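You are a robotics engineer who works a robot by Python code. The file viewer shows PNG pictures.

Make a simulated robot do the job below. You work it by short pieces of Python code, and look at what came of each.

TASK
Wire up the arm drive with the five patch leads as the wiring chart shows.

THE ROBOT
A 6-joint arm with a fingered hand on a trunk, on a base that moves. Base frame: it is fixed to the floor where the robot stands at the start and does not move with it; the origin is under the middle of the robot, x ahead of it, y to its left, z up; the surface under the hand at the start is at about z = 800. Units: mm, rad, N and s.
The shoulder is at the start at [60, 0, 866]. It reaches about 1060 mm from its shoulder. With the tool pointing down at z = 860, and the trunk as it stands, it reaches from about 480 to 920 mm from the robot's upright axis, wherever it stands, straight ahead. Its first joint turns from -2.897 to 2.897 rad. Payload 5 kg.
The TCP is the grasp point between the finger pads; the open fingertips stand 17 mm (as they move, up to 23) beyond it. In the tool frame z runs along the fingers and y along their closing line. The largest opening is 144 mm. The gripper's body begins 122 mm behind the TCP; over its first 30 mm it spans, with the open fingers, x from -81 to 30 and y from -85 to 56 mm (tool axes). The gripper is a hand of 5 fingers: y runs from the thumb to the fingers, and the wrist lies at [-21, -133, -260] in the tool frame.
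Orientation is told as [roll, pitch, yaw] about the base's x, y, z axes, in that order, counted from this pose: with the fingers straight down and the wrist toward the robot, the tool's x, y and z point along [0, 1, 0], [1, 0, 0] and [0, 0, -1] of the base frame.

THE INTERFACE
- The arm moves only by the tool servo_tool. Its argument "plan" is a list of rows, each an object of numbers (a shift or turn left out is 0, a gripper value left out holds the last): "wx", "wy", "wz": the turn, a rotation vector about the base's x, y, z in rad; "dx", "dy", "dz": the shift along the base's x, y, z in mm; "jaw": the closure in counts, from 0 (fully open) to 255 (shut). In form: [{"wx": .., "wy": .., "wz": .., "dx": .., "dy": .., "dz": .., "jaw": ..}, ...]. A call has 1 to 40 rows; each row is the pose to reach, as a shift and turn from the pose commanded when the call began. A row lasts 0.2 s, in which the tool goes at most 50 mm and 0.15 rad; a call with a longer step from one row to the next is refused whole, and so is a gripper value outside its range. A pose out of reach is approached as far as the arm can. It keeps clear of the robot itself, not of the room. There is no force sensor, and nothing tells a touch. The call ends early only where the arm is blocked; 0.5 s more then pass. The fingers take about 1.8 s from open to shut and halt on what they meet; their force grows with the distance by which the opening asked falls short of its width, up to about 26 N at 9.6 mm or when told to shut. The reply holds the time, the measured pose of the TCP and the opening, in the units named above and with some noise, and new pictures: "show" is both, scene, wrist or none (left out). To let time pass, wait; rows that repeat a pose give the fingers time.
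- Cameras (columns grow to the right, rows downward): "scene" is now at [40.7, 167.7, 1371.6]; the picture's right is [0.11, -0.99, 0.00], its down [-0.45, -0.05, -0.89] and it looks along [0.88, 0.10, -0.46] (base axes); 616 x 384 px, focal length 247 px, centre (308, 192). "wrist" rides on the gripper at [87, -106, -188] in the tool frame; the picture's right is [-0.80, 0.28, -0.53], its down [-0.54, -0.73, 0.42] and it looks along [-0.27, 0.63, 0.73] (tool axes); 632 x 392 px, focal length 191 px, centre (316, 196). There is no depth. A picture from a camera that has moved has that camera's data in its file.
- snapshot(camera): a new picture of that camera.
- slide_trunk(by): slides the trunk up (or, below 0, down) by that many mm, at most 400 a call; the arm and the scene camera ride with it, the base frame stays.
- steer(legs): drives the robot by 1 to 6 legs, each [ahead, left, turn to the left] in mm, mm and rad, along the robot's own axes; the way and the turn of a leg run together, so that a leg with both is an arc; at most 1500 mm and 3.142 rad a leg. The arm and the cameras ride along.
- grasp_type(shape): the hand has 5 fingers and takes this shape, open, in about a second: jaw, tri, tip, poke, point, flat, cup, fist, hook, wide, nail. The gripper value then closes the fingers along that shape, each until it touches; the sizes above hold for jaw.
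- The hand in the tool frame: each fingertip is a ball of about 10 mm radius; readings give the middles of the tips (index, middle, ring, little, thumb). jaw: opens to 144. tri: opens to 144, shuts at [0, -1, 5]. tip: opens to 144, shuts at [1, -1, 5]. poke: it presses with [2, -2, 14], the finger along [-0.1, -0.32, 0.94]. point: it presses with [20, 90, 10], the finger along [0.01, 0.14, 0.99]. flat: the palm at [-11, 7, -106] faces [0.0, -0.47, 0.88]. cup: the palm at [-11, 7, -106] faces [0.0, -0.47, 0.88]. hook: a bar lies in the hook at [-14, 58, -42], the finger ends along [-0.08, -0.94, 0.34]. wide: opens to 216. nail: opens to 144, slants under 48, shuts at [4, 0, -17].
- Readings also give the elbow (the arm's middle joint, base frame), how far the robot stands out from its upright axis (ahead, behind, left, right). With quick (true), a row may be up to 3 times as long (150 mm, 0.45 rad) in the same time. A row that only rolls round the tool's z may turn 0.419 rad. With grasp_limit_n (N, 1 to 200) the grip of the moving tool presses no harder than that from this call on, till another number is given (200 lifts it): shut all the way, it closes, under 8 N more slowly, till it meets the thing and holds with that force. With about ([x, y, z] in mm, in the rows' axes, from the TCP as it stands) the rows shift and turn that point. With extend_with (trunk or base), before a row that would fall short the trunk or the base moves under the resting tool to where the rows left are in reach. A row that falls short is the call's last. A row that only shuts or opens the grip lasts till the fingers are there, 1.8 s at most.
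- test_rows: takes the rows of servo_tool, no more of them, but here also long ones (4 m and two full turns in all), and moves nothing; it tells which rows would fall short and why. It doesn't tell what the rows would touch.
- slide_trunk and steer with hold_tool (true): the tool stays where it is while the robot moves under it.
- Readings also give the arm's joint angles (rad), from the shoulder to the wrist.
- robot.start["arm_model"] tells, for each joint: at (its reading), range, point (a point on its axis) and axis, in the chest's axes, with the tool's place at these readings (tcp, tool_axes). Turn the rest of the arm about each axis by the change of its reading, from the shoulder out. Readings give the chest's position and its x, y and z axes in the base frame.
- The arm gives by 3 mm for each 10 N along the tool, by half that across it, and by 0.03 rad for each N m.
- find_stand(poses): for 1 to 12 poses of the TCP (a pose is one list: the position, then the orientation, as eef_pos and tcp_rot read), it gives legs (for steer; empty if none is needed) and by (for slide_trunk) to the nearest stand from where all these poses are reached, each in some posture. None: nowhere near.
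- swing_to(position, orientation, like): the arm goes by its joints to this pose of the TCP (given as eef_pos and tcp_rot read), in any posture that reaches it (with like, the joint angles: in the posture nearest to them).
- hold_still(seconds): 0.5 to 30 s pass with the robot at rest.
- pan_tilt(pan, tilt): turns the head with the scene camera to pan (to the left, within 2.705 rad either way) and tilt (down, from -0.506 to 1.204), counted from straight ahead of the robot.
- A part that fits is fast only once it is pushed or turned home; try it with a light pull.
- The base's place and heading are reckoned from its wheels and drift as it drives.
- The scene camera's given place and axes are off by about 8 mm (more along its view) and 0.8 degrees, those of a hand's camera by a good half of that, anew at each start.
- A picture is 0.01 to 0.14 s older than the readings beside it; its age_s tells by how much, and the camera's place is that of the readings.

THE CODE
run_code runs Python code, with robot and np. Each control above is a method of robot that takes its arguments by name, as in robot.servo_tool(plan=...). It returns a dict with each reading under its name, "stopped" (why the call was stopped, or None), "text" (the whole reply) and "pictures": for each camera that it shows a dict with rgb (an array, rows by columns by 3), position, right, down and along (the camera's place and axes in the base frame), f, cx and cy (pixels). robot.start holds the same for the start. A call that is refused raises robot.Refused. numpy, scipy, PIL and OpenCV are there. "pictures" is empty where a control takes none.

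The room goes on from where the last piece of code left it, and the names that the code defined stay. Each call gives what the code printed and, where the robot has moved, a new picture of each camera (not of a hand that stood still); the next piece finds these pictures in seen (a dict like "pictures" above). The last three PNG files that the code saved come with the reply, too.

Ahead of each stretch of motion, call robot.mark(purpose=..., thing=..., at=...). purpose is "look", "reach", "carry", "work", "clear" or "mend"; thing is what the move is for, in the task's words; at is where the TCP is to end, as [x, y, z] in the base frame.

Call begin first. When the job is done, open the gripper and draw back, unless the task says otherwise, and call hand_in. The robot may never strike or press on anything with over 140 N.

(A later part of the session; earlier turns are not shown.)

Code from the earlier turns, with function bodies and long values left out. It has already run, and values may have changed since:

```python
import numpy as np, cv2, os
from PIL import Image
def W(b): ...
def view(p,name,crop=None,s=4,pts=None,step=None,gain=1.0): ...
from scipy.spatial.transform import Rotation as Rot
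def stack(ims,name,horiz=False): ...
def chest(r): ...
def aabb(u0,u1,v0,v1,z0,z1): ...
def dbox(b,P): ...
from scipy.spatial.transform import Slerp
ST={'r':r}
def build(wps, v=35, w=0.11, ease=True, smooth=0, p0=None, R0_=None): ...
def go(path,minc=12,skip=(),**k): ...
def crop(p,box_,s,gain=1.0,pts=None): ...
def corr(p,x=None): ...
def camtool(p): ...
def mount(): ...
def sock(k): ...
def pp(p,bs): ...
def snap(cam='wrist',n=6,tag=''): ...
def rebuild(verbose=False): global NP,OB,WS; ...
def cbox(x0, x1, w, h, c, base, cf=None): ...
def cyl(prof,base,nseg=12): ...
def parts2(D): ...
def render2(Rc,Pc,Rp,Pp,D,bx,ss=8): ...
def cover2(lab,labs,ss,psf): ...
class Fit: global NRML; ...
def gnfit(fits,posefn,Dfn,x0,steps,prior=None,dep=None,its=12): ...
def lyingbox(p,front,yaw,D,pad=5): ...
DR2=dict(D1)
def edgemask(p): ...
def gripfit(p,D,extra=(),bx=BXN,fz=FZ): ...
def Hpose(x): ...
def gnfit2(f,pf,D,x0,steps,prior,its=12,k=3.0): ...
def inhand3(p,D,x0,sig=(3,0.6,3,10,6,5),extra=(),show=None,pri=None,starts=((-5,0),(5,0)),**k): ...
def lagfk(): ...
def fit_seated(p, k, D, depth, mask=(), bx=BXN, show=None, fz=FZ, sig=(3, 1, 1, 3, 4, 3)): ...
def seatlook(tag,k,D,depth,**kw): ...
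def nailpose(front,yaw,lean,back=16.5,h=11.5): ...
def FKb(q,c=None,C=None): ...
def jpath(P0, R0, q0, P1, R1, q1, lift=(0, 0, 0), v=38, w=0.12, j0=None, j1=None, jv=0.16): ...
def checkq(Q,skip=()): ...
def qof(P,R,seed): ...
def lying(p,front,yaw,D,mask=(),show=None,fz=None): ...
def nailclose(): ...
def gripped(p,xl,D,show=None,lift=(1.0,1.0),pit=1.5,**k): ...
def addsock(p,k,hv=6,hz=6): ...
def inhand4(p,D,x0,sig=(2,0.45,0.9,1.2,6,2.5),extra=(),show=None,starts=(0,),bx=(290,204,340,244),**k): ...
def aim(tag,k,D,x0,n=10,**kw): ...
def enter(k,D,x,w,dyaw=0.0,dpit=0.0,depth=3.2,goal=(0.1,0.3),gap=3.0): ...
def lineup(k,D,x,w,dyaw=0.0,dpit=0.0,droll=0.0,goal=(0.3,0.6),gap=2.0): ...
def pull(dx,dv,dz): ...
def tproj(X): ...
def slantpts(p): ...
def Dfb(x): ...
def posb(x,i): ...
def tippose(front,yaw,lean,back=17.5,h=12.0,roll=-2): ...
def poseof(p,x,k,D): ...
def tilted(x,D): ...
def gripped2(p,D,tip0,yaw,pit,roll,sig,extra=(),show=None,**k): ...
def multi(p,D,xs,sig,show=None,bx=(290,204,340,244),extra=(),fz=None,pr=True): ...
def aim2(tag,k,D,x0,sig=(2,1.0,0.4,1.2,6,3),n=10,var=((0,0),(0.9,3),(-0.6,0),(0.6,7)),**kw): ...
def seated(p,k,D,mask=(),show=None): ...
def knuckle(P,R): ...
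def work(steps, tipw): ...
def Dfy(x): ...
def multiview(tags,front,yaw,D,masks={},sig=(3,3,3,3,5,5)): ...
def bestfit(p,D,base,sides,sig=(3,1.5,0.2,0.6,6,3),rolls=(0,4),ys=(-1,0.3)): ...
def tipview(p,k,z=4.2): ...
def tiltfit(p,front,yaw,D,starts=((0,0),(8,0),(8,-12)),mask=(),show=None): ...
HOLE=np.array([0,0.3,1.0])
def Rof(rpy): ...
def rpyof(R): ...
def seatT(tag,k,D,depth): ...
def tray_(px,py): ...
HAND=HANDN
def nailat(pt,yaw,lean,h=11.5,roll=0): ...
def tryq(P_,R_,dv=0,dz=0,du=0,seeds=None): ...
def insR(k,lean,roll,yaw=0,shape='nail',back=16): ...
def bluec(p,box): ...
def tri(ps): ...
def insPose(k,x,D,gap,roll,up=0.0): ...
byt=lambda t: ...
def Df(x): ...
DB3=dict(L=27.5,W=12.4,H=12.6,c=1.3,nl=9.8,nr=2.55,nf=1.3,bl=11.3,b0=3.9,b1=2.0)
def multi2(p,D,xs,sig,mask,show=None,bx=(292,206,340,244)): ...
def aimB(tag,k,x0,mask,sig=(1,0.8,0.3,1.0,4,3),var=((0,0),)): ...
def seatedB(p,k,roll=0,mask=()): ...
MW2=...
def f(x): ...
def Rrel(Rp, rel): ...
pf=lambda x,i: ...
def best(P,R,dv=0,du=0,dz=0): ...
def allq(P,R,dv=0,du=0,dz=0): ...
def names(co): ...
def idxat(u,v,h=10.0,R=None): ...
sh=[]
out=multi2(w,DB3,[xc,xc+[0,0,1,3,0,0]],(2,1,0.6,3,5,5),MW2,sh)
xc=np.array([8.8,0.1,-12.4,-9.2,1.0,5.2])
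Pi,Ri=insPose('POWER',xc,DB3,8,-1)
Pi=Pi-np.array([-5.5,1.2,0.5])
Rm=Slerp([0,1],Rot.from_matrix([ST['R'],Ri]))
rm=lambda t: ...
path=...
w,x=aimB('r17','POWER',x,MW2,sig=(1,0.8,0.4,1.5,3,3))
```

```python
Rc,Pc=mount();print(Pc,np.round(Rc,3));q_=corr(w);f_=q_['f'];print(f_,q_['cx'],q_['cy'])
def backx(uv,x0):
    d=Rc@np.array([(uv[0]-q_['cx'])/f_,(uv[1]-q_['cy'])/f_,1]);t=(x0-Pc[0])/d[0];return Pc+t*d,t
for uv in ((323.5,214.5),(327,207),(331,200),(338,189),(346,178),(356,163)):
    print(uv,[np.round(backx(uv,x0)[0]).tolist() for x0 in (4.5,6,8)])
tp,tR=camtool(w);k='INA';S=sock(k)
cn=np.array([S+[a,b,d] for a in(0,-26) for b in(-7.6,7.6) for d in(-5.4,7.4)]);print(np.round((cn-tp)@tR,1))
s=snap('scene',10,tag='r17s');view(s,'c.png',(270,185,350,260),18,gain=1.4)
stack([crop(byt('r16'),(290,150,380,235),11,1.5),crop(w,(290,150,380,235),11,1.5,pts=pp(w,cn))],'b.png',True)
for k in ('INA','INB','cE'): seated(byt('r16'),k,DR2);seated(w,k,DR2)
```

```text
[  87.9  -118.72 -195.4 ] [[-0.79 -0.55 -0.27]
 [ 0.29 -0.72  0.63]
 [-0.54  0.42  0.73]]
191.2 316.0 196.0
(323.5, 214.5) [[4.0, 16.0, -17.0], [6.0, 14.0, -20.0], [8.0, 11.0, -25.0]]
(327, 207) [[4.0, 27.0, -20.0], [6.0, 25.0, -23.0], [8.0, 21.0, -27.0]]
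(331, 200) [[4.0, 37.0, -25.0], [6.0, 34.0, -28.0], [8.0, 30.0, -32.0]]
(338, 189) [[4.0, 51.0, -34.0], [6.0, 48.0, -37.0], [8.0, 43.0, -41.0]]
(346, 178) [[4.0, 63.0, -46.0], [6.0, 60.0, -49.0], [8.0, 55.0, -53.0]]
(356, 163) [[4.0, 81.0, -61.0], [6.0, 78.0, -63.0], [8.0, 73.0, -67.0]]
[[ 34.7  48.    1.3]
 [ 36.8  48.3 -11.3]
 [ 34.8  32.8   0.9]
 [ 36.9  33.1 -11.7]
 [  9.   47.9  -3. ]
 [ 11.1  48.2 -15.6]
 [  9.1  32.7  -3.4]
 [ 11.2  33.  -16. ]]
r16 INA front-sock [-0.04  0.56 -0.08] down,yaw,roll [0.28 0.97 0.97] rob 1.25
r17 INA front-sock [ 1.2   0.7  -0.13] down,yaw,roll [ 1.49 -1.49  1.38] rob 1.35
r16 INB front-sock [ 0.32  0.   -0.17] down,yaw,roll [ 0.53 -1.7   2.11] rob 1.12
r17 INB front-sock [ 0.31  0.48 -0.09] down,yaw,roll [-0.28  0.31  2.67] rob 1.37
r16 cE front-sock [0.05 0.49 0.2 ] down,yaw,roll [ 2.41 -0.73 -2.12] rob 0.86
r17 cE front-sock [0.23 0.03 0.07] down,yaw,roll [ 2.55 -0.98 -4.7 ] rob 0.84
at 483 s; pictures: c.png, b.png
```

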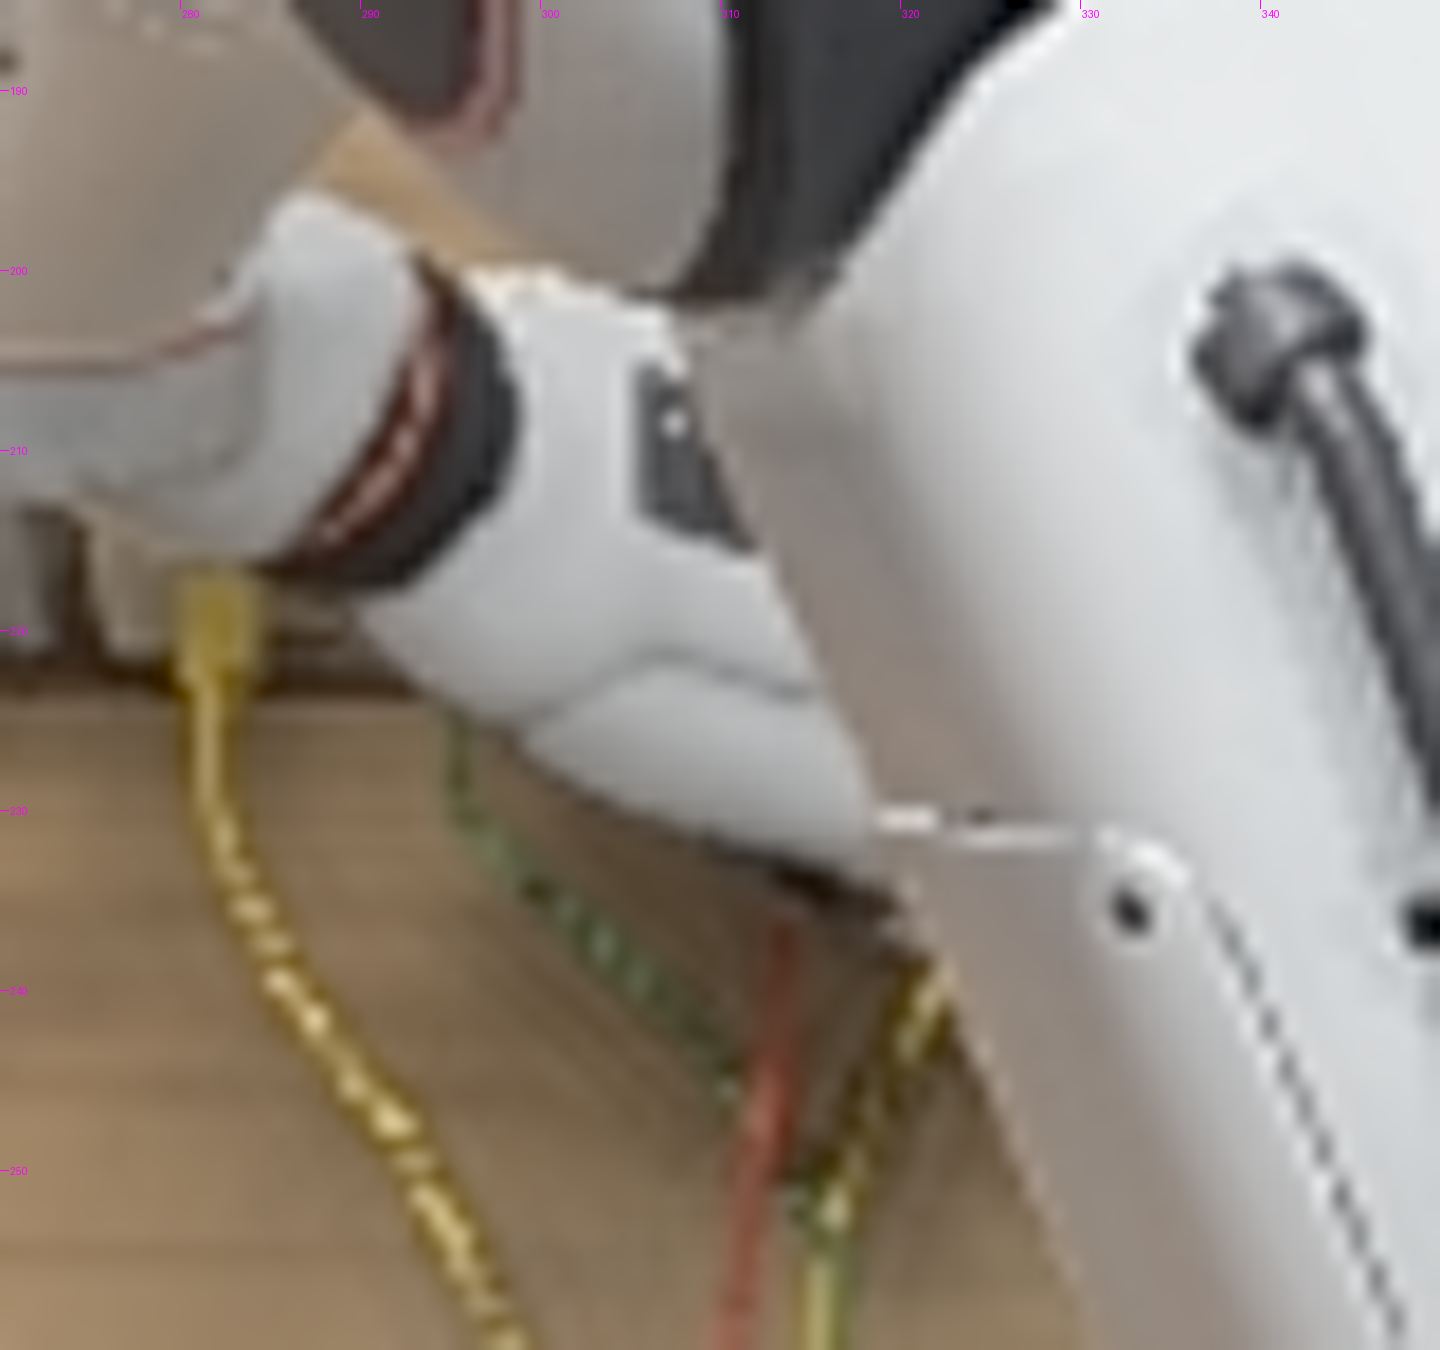

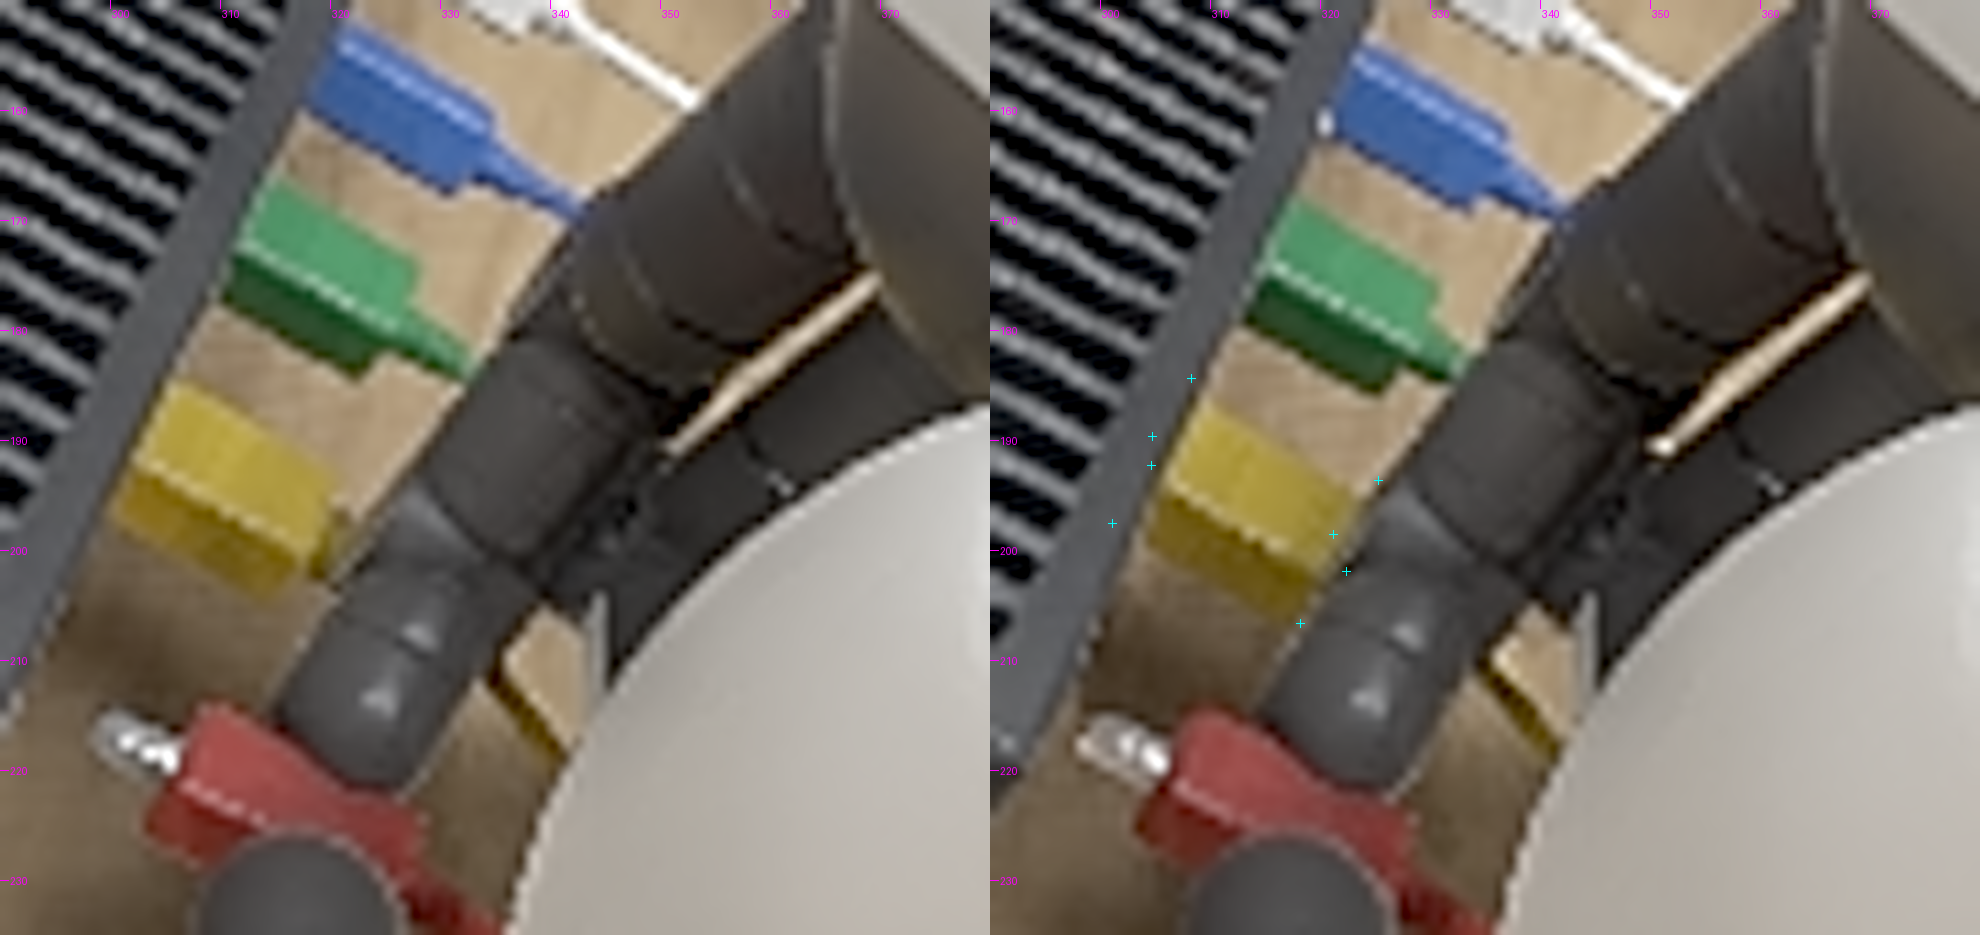

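```python
for uv in ((317.5,235),(317.5,247),(313,260),(319,268),(319,277),(308,272),(335,268),(348,286)):
    print(uv,[np.round(backx(uv,x0)[0]).tolist() for x0 in (2,4,8)])
# capsule model of the shut fingers
IXL=[np.array(a) for a in ((4.8,13,-15.8),(5,34,-25),(5.5,50,-36),(6,62,-48))]
THL=[np.array(a) for a in ((4.2,-14.8,-18.3),(4,-43,-25),(4,-52,-52))]
def seg(L,r):
    o=[]
    for i in range(len(L)-1):
        for t in np.linspace(0,1,9): o.append((L[i]*(1-t)+L[i+1]*t,r[i]*(1-t)+r[i+1]*t))
    return np.array([a for a,b in o]),np.array([b for a,b in o])
iP,iR=seg(IXL,(9.5,10,10.5,11));tP,tRr=seg(THL,(10,13,13))
def nb(P_,R_,k,PP,RR):
    b=aabb(sock(k)[0]-26,sock(k)[0],sock(k)[1]+8.1,sock(k)[1]-7.3,sock(k)[2]-5.5,sock(k)[2]+7.4);return round(float((dbox(b,P_+PP@R_.T)-RR).min()),1)
print('now',nb(tp,tR,'INA',iP,iR),nb(tp,tR,'cE',tP,tRr))
for rl in (-1,-8,-12,-16,-20):
    P_,R_=insPose('POWER',x,DB3,-9.8,rl);print(rl,nb(P_,R_,'INA',iP,iR),nb(P_,R_,'cE',tP,tRr),'open',nb(P_,R_,'INA',iP+[0,5,0],iR),nb(P_,R_,'cE',tP+[0,-5,0],tRr),best(P_,R_))
```

```text
(317.5, 235) [[2.0, -11.0, -14.0], [4.0, -14.0, -18.0], [8.0, -19.0, -27.0]]
(317.5, 247) [[2.0, -29.0, -23.0], [4.0, -31.0, -27.0], [8.0, -35.0, -35.0]]
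(313, 260) [[2.0, -44.0, -23.0], [4.0, -46.0, -27.0], [8.0, -49.0, -35.0]]
(319, 268) [[2.0, -55.0, -39.0], [4.0, -57.0, -43.0], [8.0, -60.0, -50.0]]
(319, 277) [[2.0, -64.0, -44.0], [4.0, -65.0, -47.0], [8.0, -68.0, -55.0]]
(308, 272) [[2.0, -56.0, -20.0], [4.0, -58.0, -24.0], [8.0, -61.0, -32.0]]
(335, 268) [[2.0, -59.0, -65.0], [4.0, -60.0, -68.0], [8.0, -63.0, -74.0]]
(348, 286) [[2.0, -75.0, -86.0], [4.0, -76.0, -88.0], [8.0, -78.0, -93.0]]
now 0.1 10.8
-1 -4.9 8.7 open -6.9 4.0 ([-0.53, 0.73, 0.0, 1.86, -1.12, 1.14, 2.46], [(8, 'dev', 'hand'), (148, 'motE', 'hand'), (156, 'motc', 'hand')])
-8 -1.1 4.9 open -3.0 0.2 ([-0.58, 0.8, 0.0, 1.8, -1.2, 1.29, 2.44], [(8, 'dev', 'hand'), (157, 'motE', 'hand'), (164, 'motc', 'hand')])
-12 1.0 2.3 open -0.8 -2.3 ([-0.6, 0.84, 0.0, 1.76, -1.25, 1.38, 2.42], [(8, 'dev', 'hand'), (162, 'motE', 'hand'), (169, 'motc', 'hand')])
-16 3.1 -0.4 open 1.2 -5.1 ([-0.62, 0.88, 0.0, 1.72, -1.29, 1.47, 2.4], [(8, 'dev', 'hand'), (165, 'motE', 'hand'), (174, 'motc', 'hand')])
-20 5.1 -3.5 open 3.3 -8.1 ([-0.64, 0.93, 0.0, 1.67, -1.34, 1.56, 2.37], [(8, 'dev', 'hand'), (168, 'motE', 'hand'), (177, 'foot', 'hand')])
at 483 s; pictures: none, as the robot has not moved
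```

```python
tp,tR=camtool(w);P_,R_=Hpose(x);tipT=P_+R_[:,0]*DB3['nl']
Pn,Rn=insPose('POWER',x,DB3,3.5,-13);Pn=Pn+[0,0.1,0.3]-np.array([-7.5,2.7,0.4]);print(Pn-ST['p'])
mid=Slerp([0,1],Rot.from_matrix([ST['R'],Rn]))
rows=[]
tip0=ST['p']+ST['R']@tipT;tip1=Pn+Rn@tipT
for t,ex in ((0.15,(-2.5,0,1.2)),(0.4,(-2.5,0,1.5)),(0.7,(-1.8,0,1.0)),(0.92,(-0.8,0,0.3)),(1,(0,0,0))):
    R_t=mid(t).as_matrix();rows.append((tip0+(tip1-tip0)*t+np.array(ex)-R_t@tipT,R_t,255))
go(rows,minc=5)
w,x=aimB('r18','POWER',x,MW2,sig=(1,0.8,0.4,1.5,3,3));tp,tR=camtool(w);print('clear',nb(tp,tR,'INA',iP,iR),nb(tp,tR,'cE',tP,tRr));view(w,'b.png',(230,160,380,310),9,gain=1.3)
for k in ('INA','INB','cE'): seated(w,k,DR2)
```

```text
[-0.69 -3.    0.36]
rows 5 maxdq 0.08 qend [-0.61  0.84  0.    1.76 -1.26  1.4   2.43] bad [] {'dev': (13, 'hand', 4)}
t 484.5 pos [ 686.25 -187.33  831.  ] err [-7.18 -0.12  1.72] rot err(deg) [-0.   -0.39  0.05] w 5.7 q [-0.616, 0.829, 0.0, 1.792, -1.26, 1.393, 2.452]
rot [-0.23 -0.37 -0.02] w 5.7 [4.1, 13.3, -14.8] [3.2, -14.9, -17.9]
[  7.98  -0.25 -12.28  -9.93  -2.24   7.28] rob 1.363 tip [30.42 -1.14 -8.35]
tip-sock [-3.86  0.58  1.55] yaw 2.3 up -0.7 roll -5.9 TCP-sock [-32.41  -3.67 -11.22] lag [-6.86  1.69  1.06]
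clear 3.0 5.4
r18 INA front-sock [ 2.75  1.05 -0.18] down,yaw,roll [ 1.5  -2.55  4.02] rob 1.38
r18 INB front-sock [ 0.   -0.04 -0.09] down,yaw,roll [-0.72  0.79  1.59] rob 1.48
r18 cE front-sock [-0.2   0.41 -0.13] down,yaw,roll [-0.75 -0.58  5.89] rob 0.73
at 484 s; pictures: scene, wrist, a.png, b.png
```

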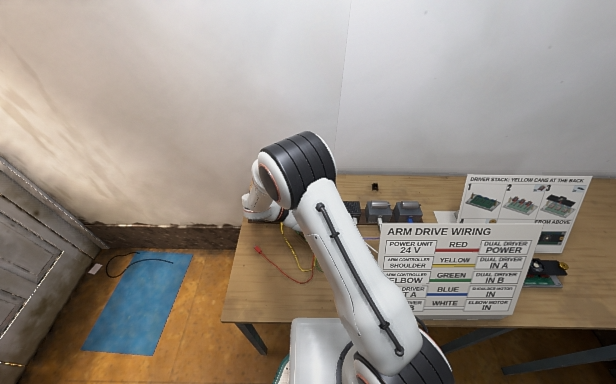

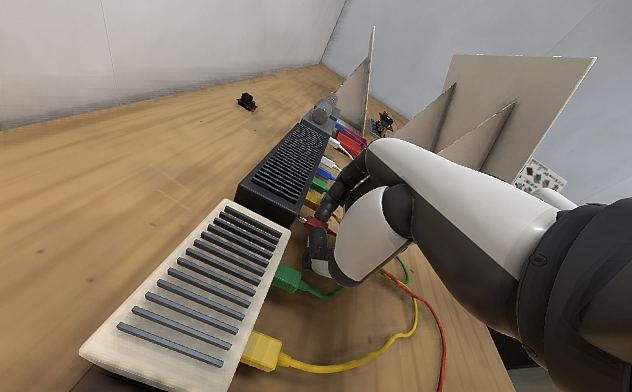

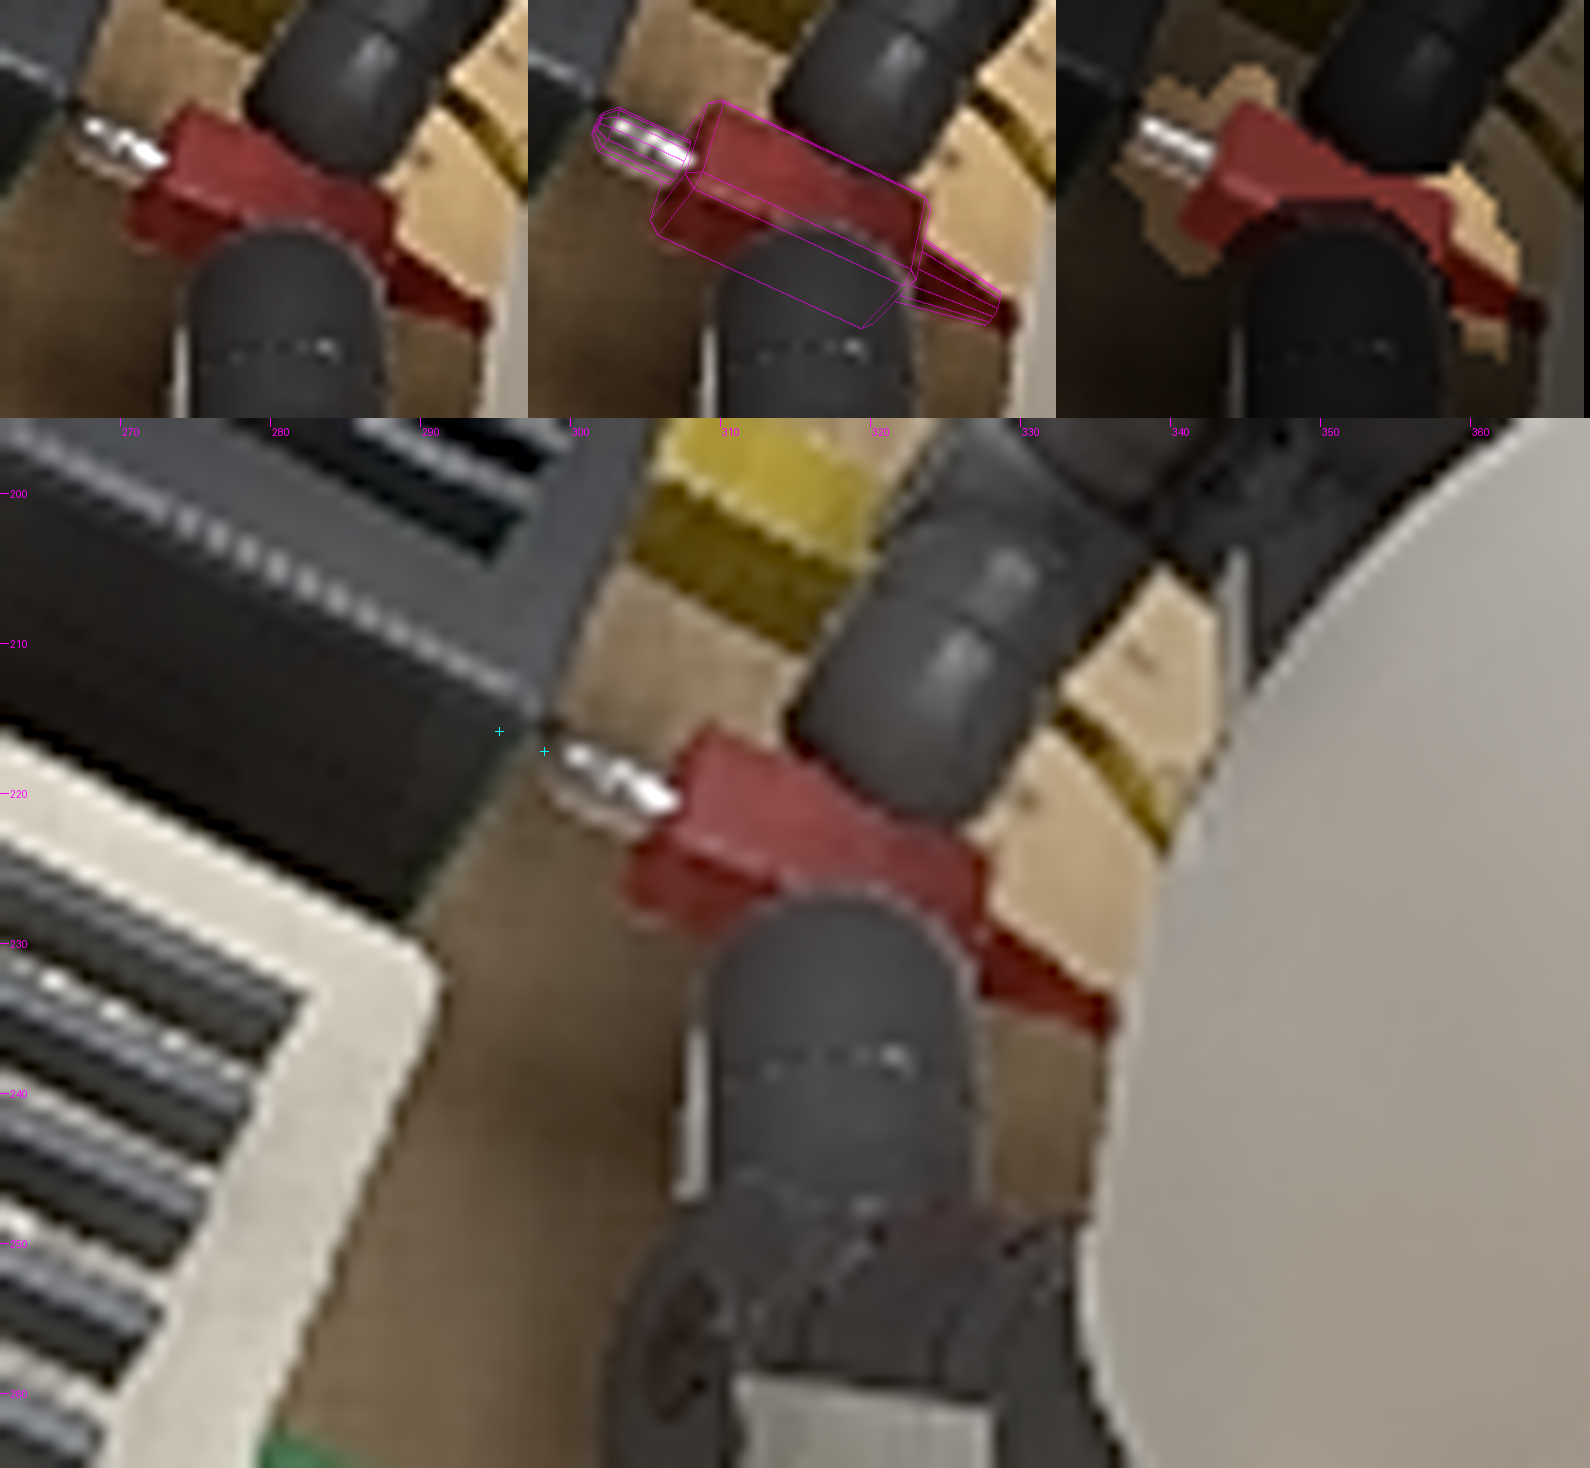

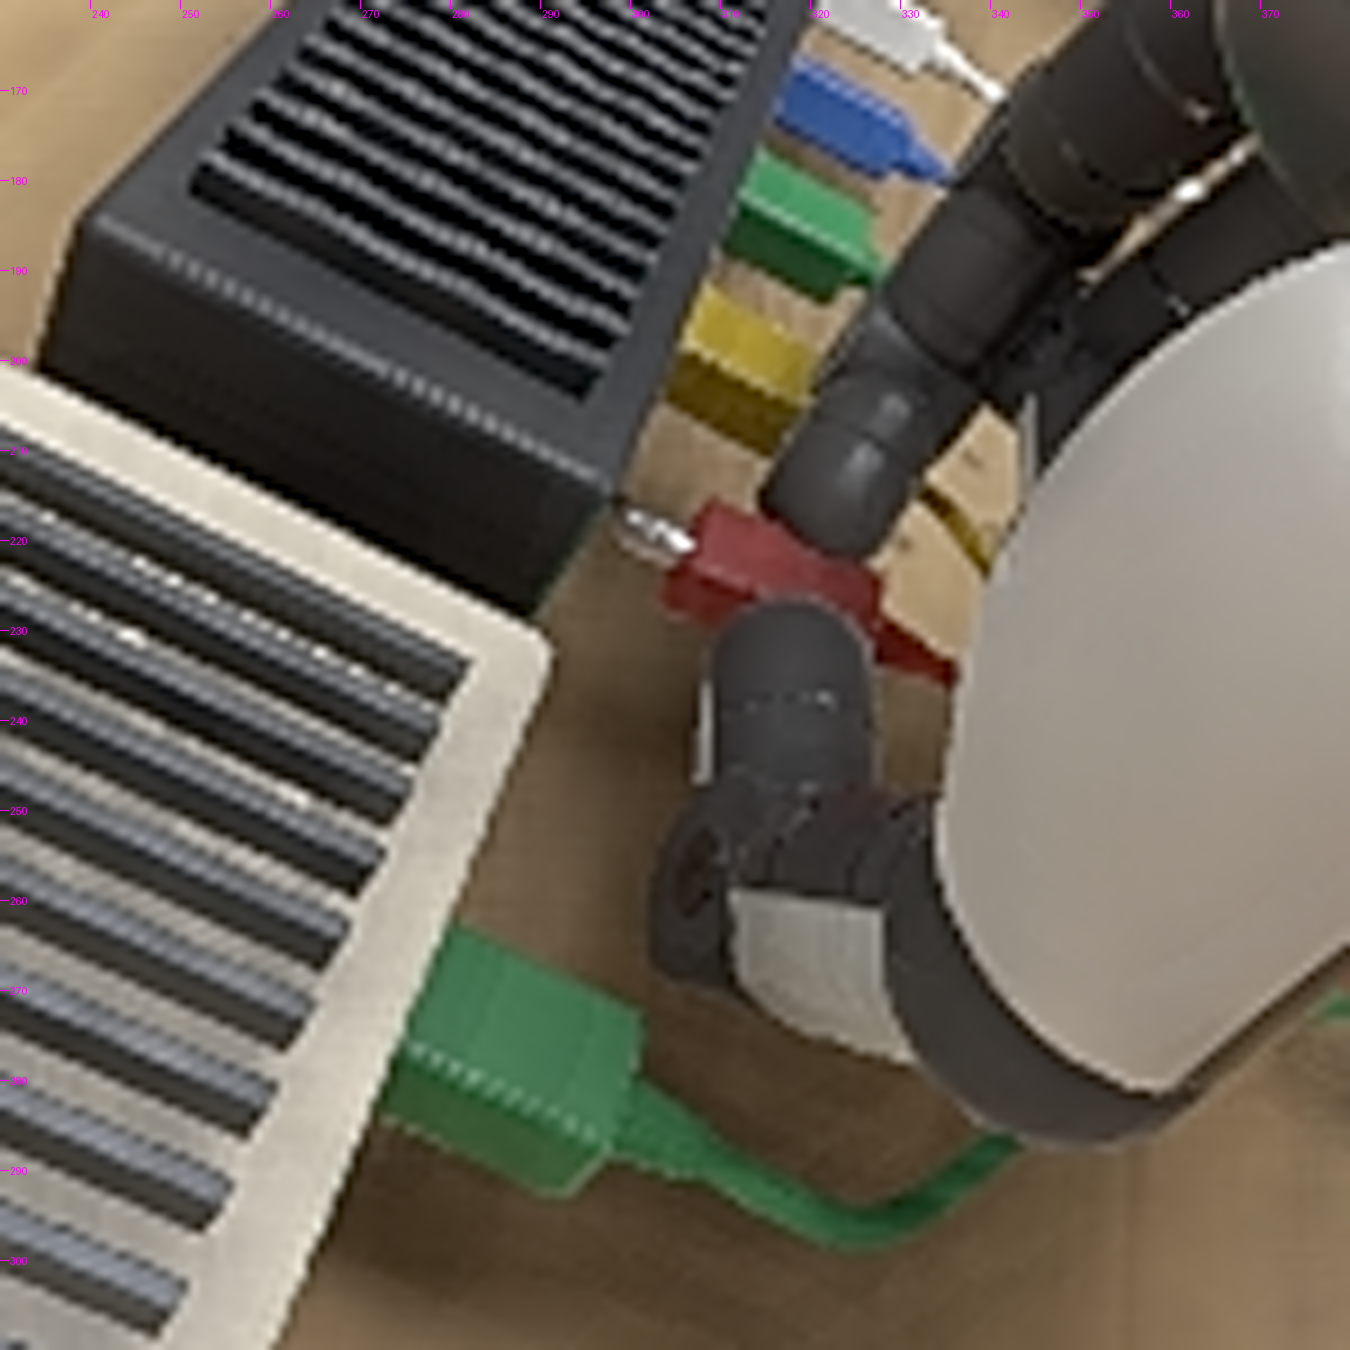

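```python
tip=sock('POWER')+[-3.86,0.58,1.55]
work([(0.8,0,-0.3,-1.2,-0.3,0),(1.8,0,-0.4,-2,-0.5,0),(3.2,0,-0.4,-2,-0.5,0),(4.6,0,-0.3,-2,-0.5,0),(6,0,-0.2,-2,-0.5,0),(7.2,0,-0.1,-2,-0.5,0)],tip)
w,x=aimB('r19','POWER',x,MW2,sig=(1,0.8,0.4,1.5,3,3));tp,tR=camtool(w);print('clear',nb(tp,tR,'INA',iP,iR),nb(tp,tR,'cE',tP,tRr))
```

```text
t 486.2 pos [ 692.75 -185.05  830.  ] err [-7.86  1.16  1.07] rot err(deg) [-0.38 -0.32  0.03] w 6.6 q [-0.611, 0.852, 0.0, 1.749, -1.25, 1.426, 2.442]
rot [-0.3  -0.27 -0.05] w 6.6 [3.8, 13.1, -15.9] [3.0, -14.4, -17.7]
[  7.58   0.31 -12.38  -8.9   -1.44   4.82] rob 1.371 tip [30.1  -0.26 -8.85]
tip-sock [ 1.8  -0.    1.73] yaw -0.3 up 0.9 roll -8.5 TCP-sock [-26.37  -2.51 -11.88] lag [-8.    1.86  0.76]
clear 2.1 1.3
at 486 s; pictures: scene, wrist, a.png
```

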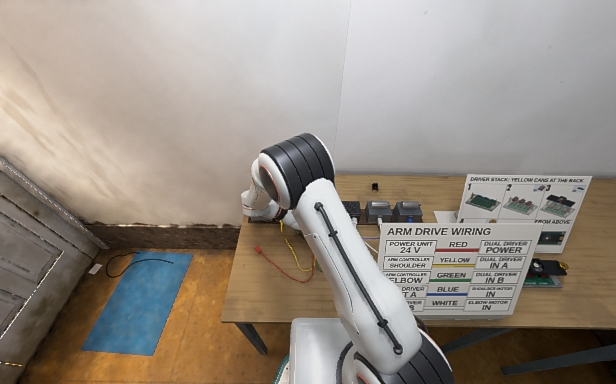

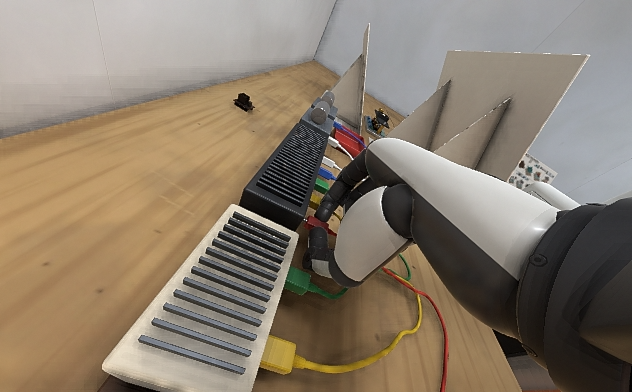

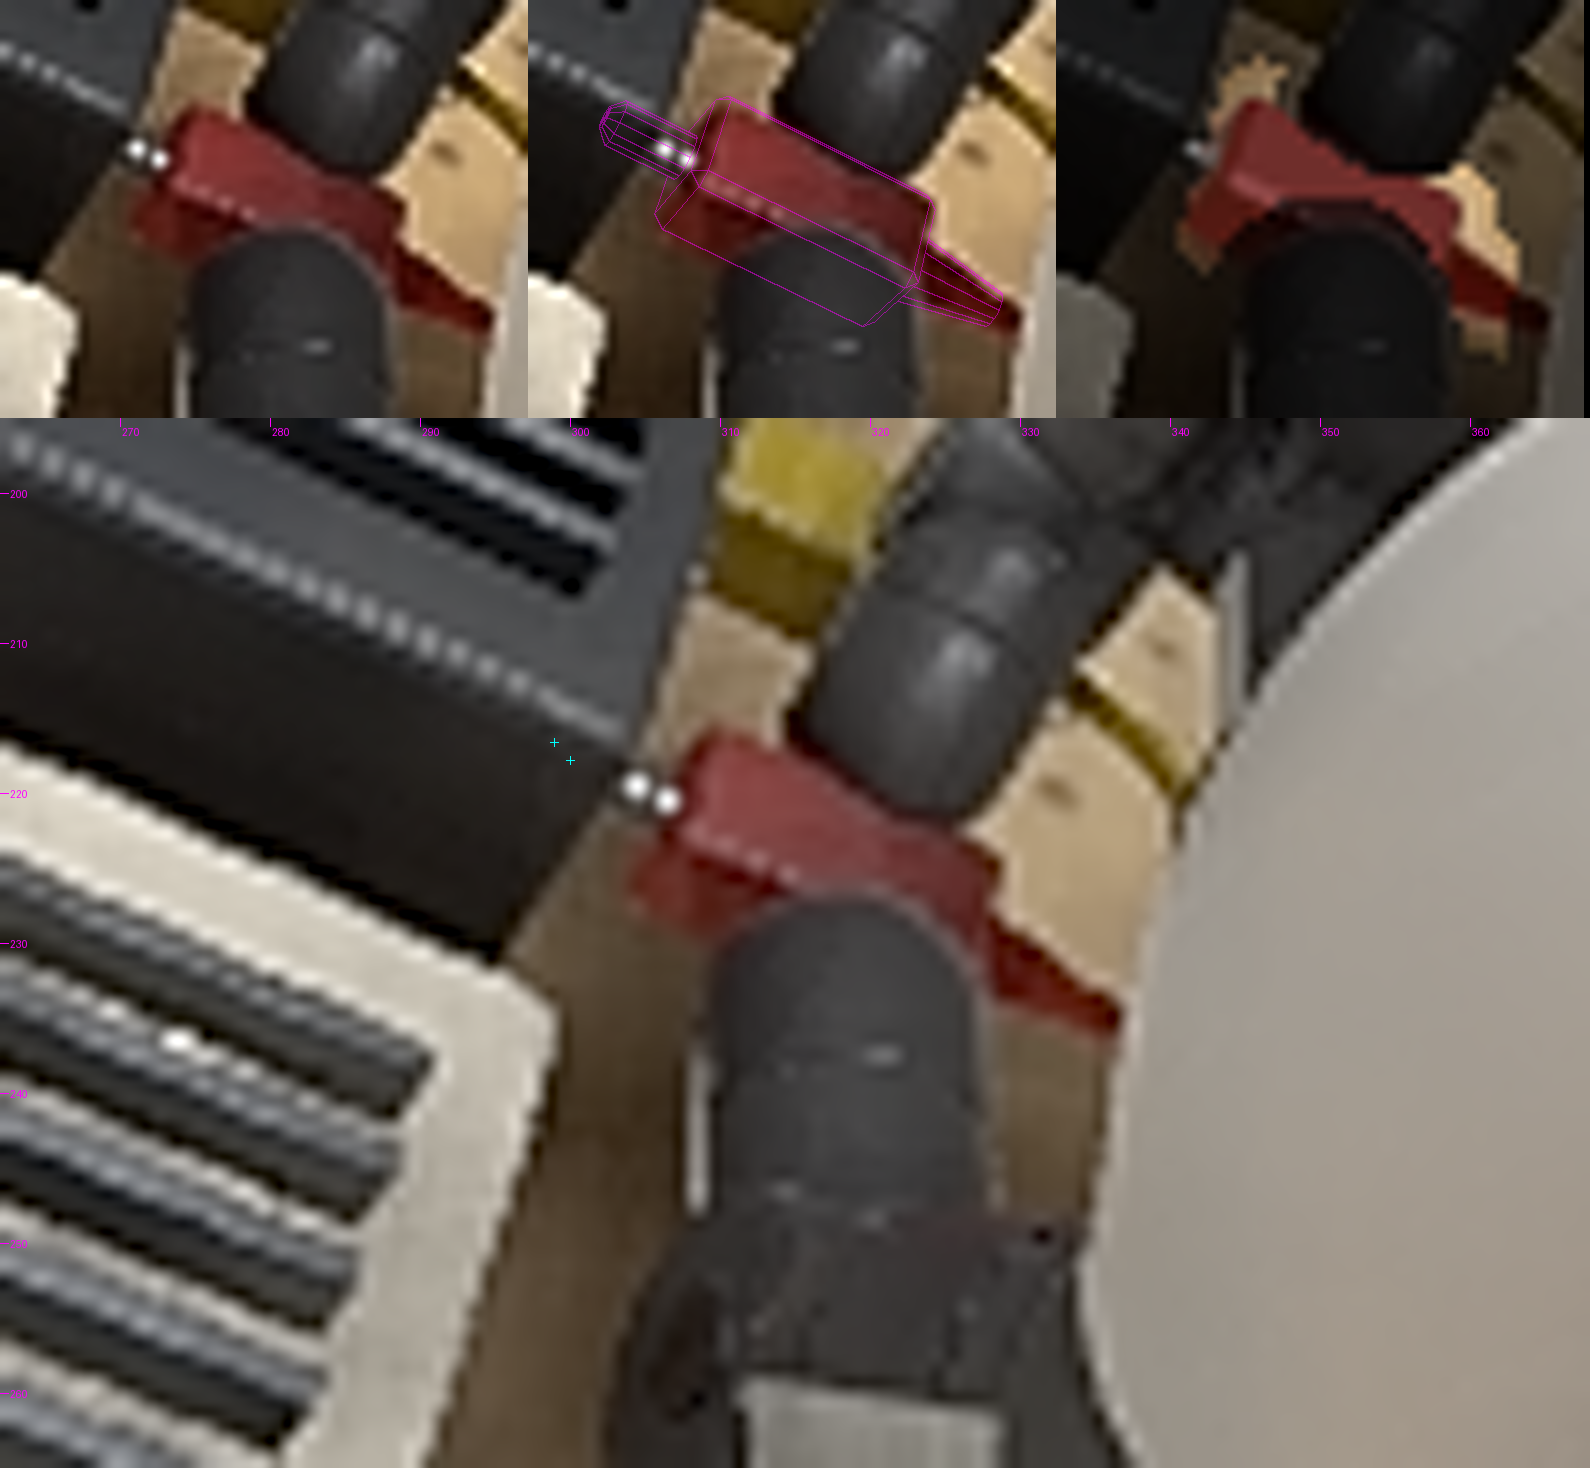

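```python
work([(1.2,0.2,0,0,0,0),(2.4,0.3,0,0,0,0),(3.5,0.3,0.1,0,0,0),(4.5,0.3,0.2,0,0,0)],sock('POWER')+HOLE)
w,x=aimB('r20','POWER',x+[0,-0.3,0,-0.6,-0.5,1.5],MW2,sig=(1,0.8,0.4,1.5,3,3));tp,tR=camtool(w);print('clear',nb(tp,tR,'INA',iP,iR),nb(tp,tR,'cE',tP,tRr))
```

```text
t 487.5 pos [ 695.44 -185.89  830.5 ] err [-9.67  0.01  1.37] rot err(deg) [-0.32 -0.38 -0.07] w 6.1 q [-0.606, 0.857, 0.0, 1.735, -1.251, 1.431, 2.433]
rot [-0.27 -0.33 -0.19] w 6.1 [4.7, 13.0, -15.1] [1.6, -14.8, -17.8]
[  7.25   0.43 -12.49  -9.69  -1.44   5.18] rob 1.281 tip [29.72 -0.15 -8.66]
tip-sock [ 5.15 -0.13  1.79] yaw -0.6 up 0.2 roll -8.1 TCP-sock [-22.65  -2.4  -11.63] lag [-8.79  1.67  0.82]
clear 2.4 1.3
at 488 s; pictures: scene, wrist, a.png
```

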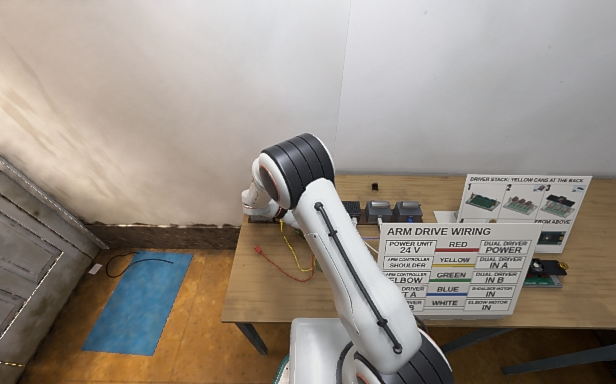

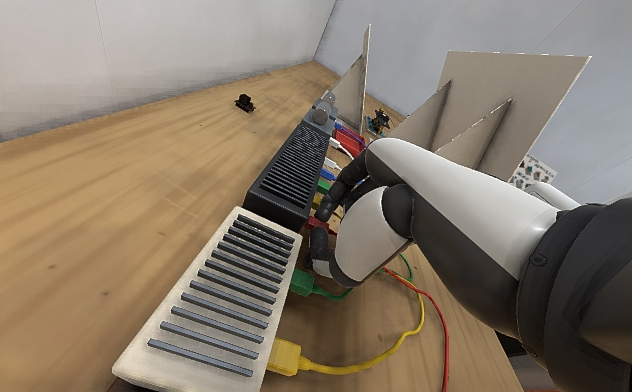

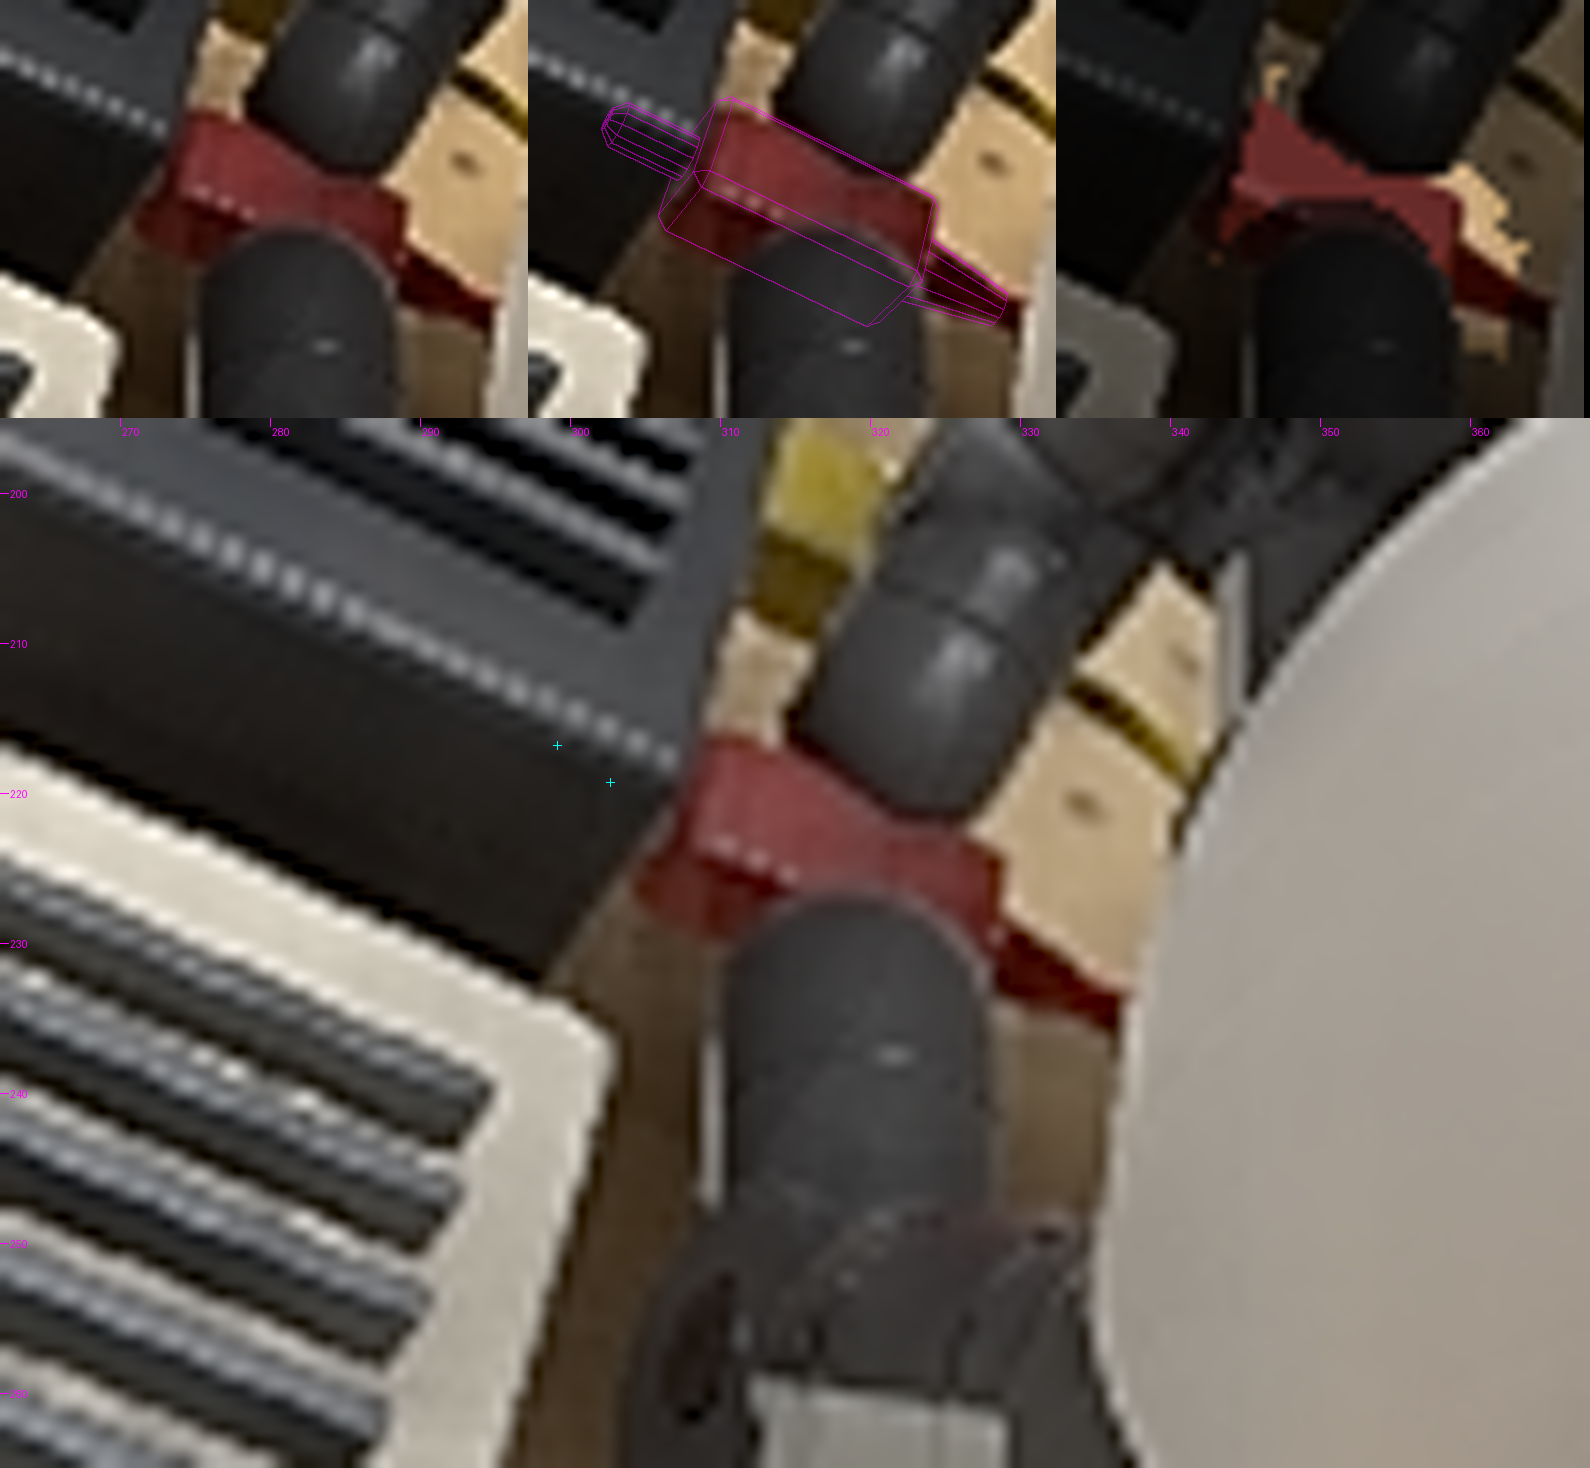

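```python
work([(1.4,0.1,0.1,0,0,0),(2.8,0.3,0.2,0,0,0),(4.2,0.4,0.3,0,0,0),(5.5,0.4,0.3,0,0,0)],sock('POWER')+HOLE)
w,x=aimB('r21','POWER',x,MW2,sig=(1,0.8,0.4,1.5,3,3));tp,tR=camtool(w);print('clear',nb(tp,tR,'INA',iP,iR),nb(tp,tR,'cE',tP,tRr))
```

```text
t 488.9 pos [ 700.95 -186.02  830.8 ] err [-9.66 -0.52  1.37] rot err(deg) [-0.32 -0.38 -0.13] w 5.8 q [-0.6, 0.862, 0.0, 1.721, -1.255, 1.436, 2.424]
rot [-0.35 -0.37 -0.27] w 5.8 [4.7, 13.0, -15.1] [1.6, -14.8, -17.8]
[  6.27   0.9  -12.7   -9.98  -2.35   5.48] rob 1.247 tip [28.7  -0.03 -8.75]
tip-sock [ 8.77 -0.65  2.29] yaw 0.1 up -0.2 roll -7.8 TCP-sock [-18.01  -2.81 -11.08] lag [-9.65  0.86  1.05]
clear 2.7 1.8
at 489 s; pictures: scene, wrist, a.png
```

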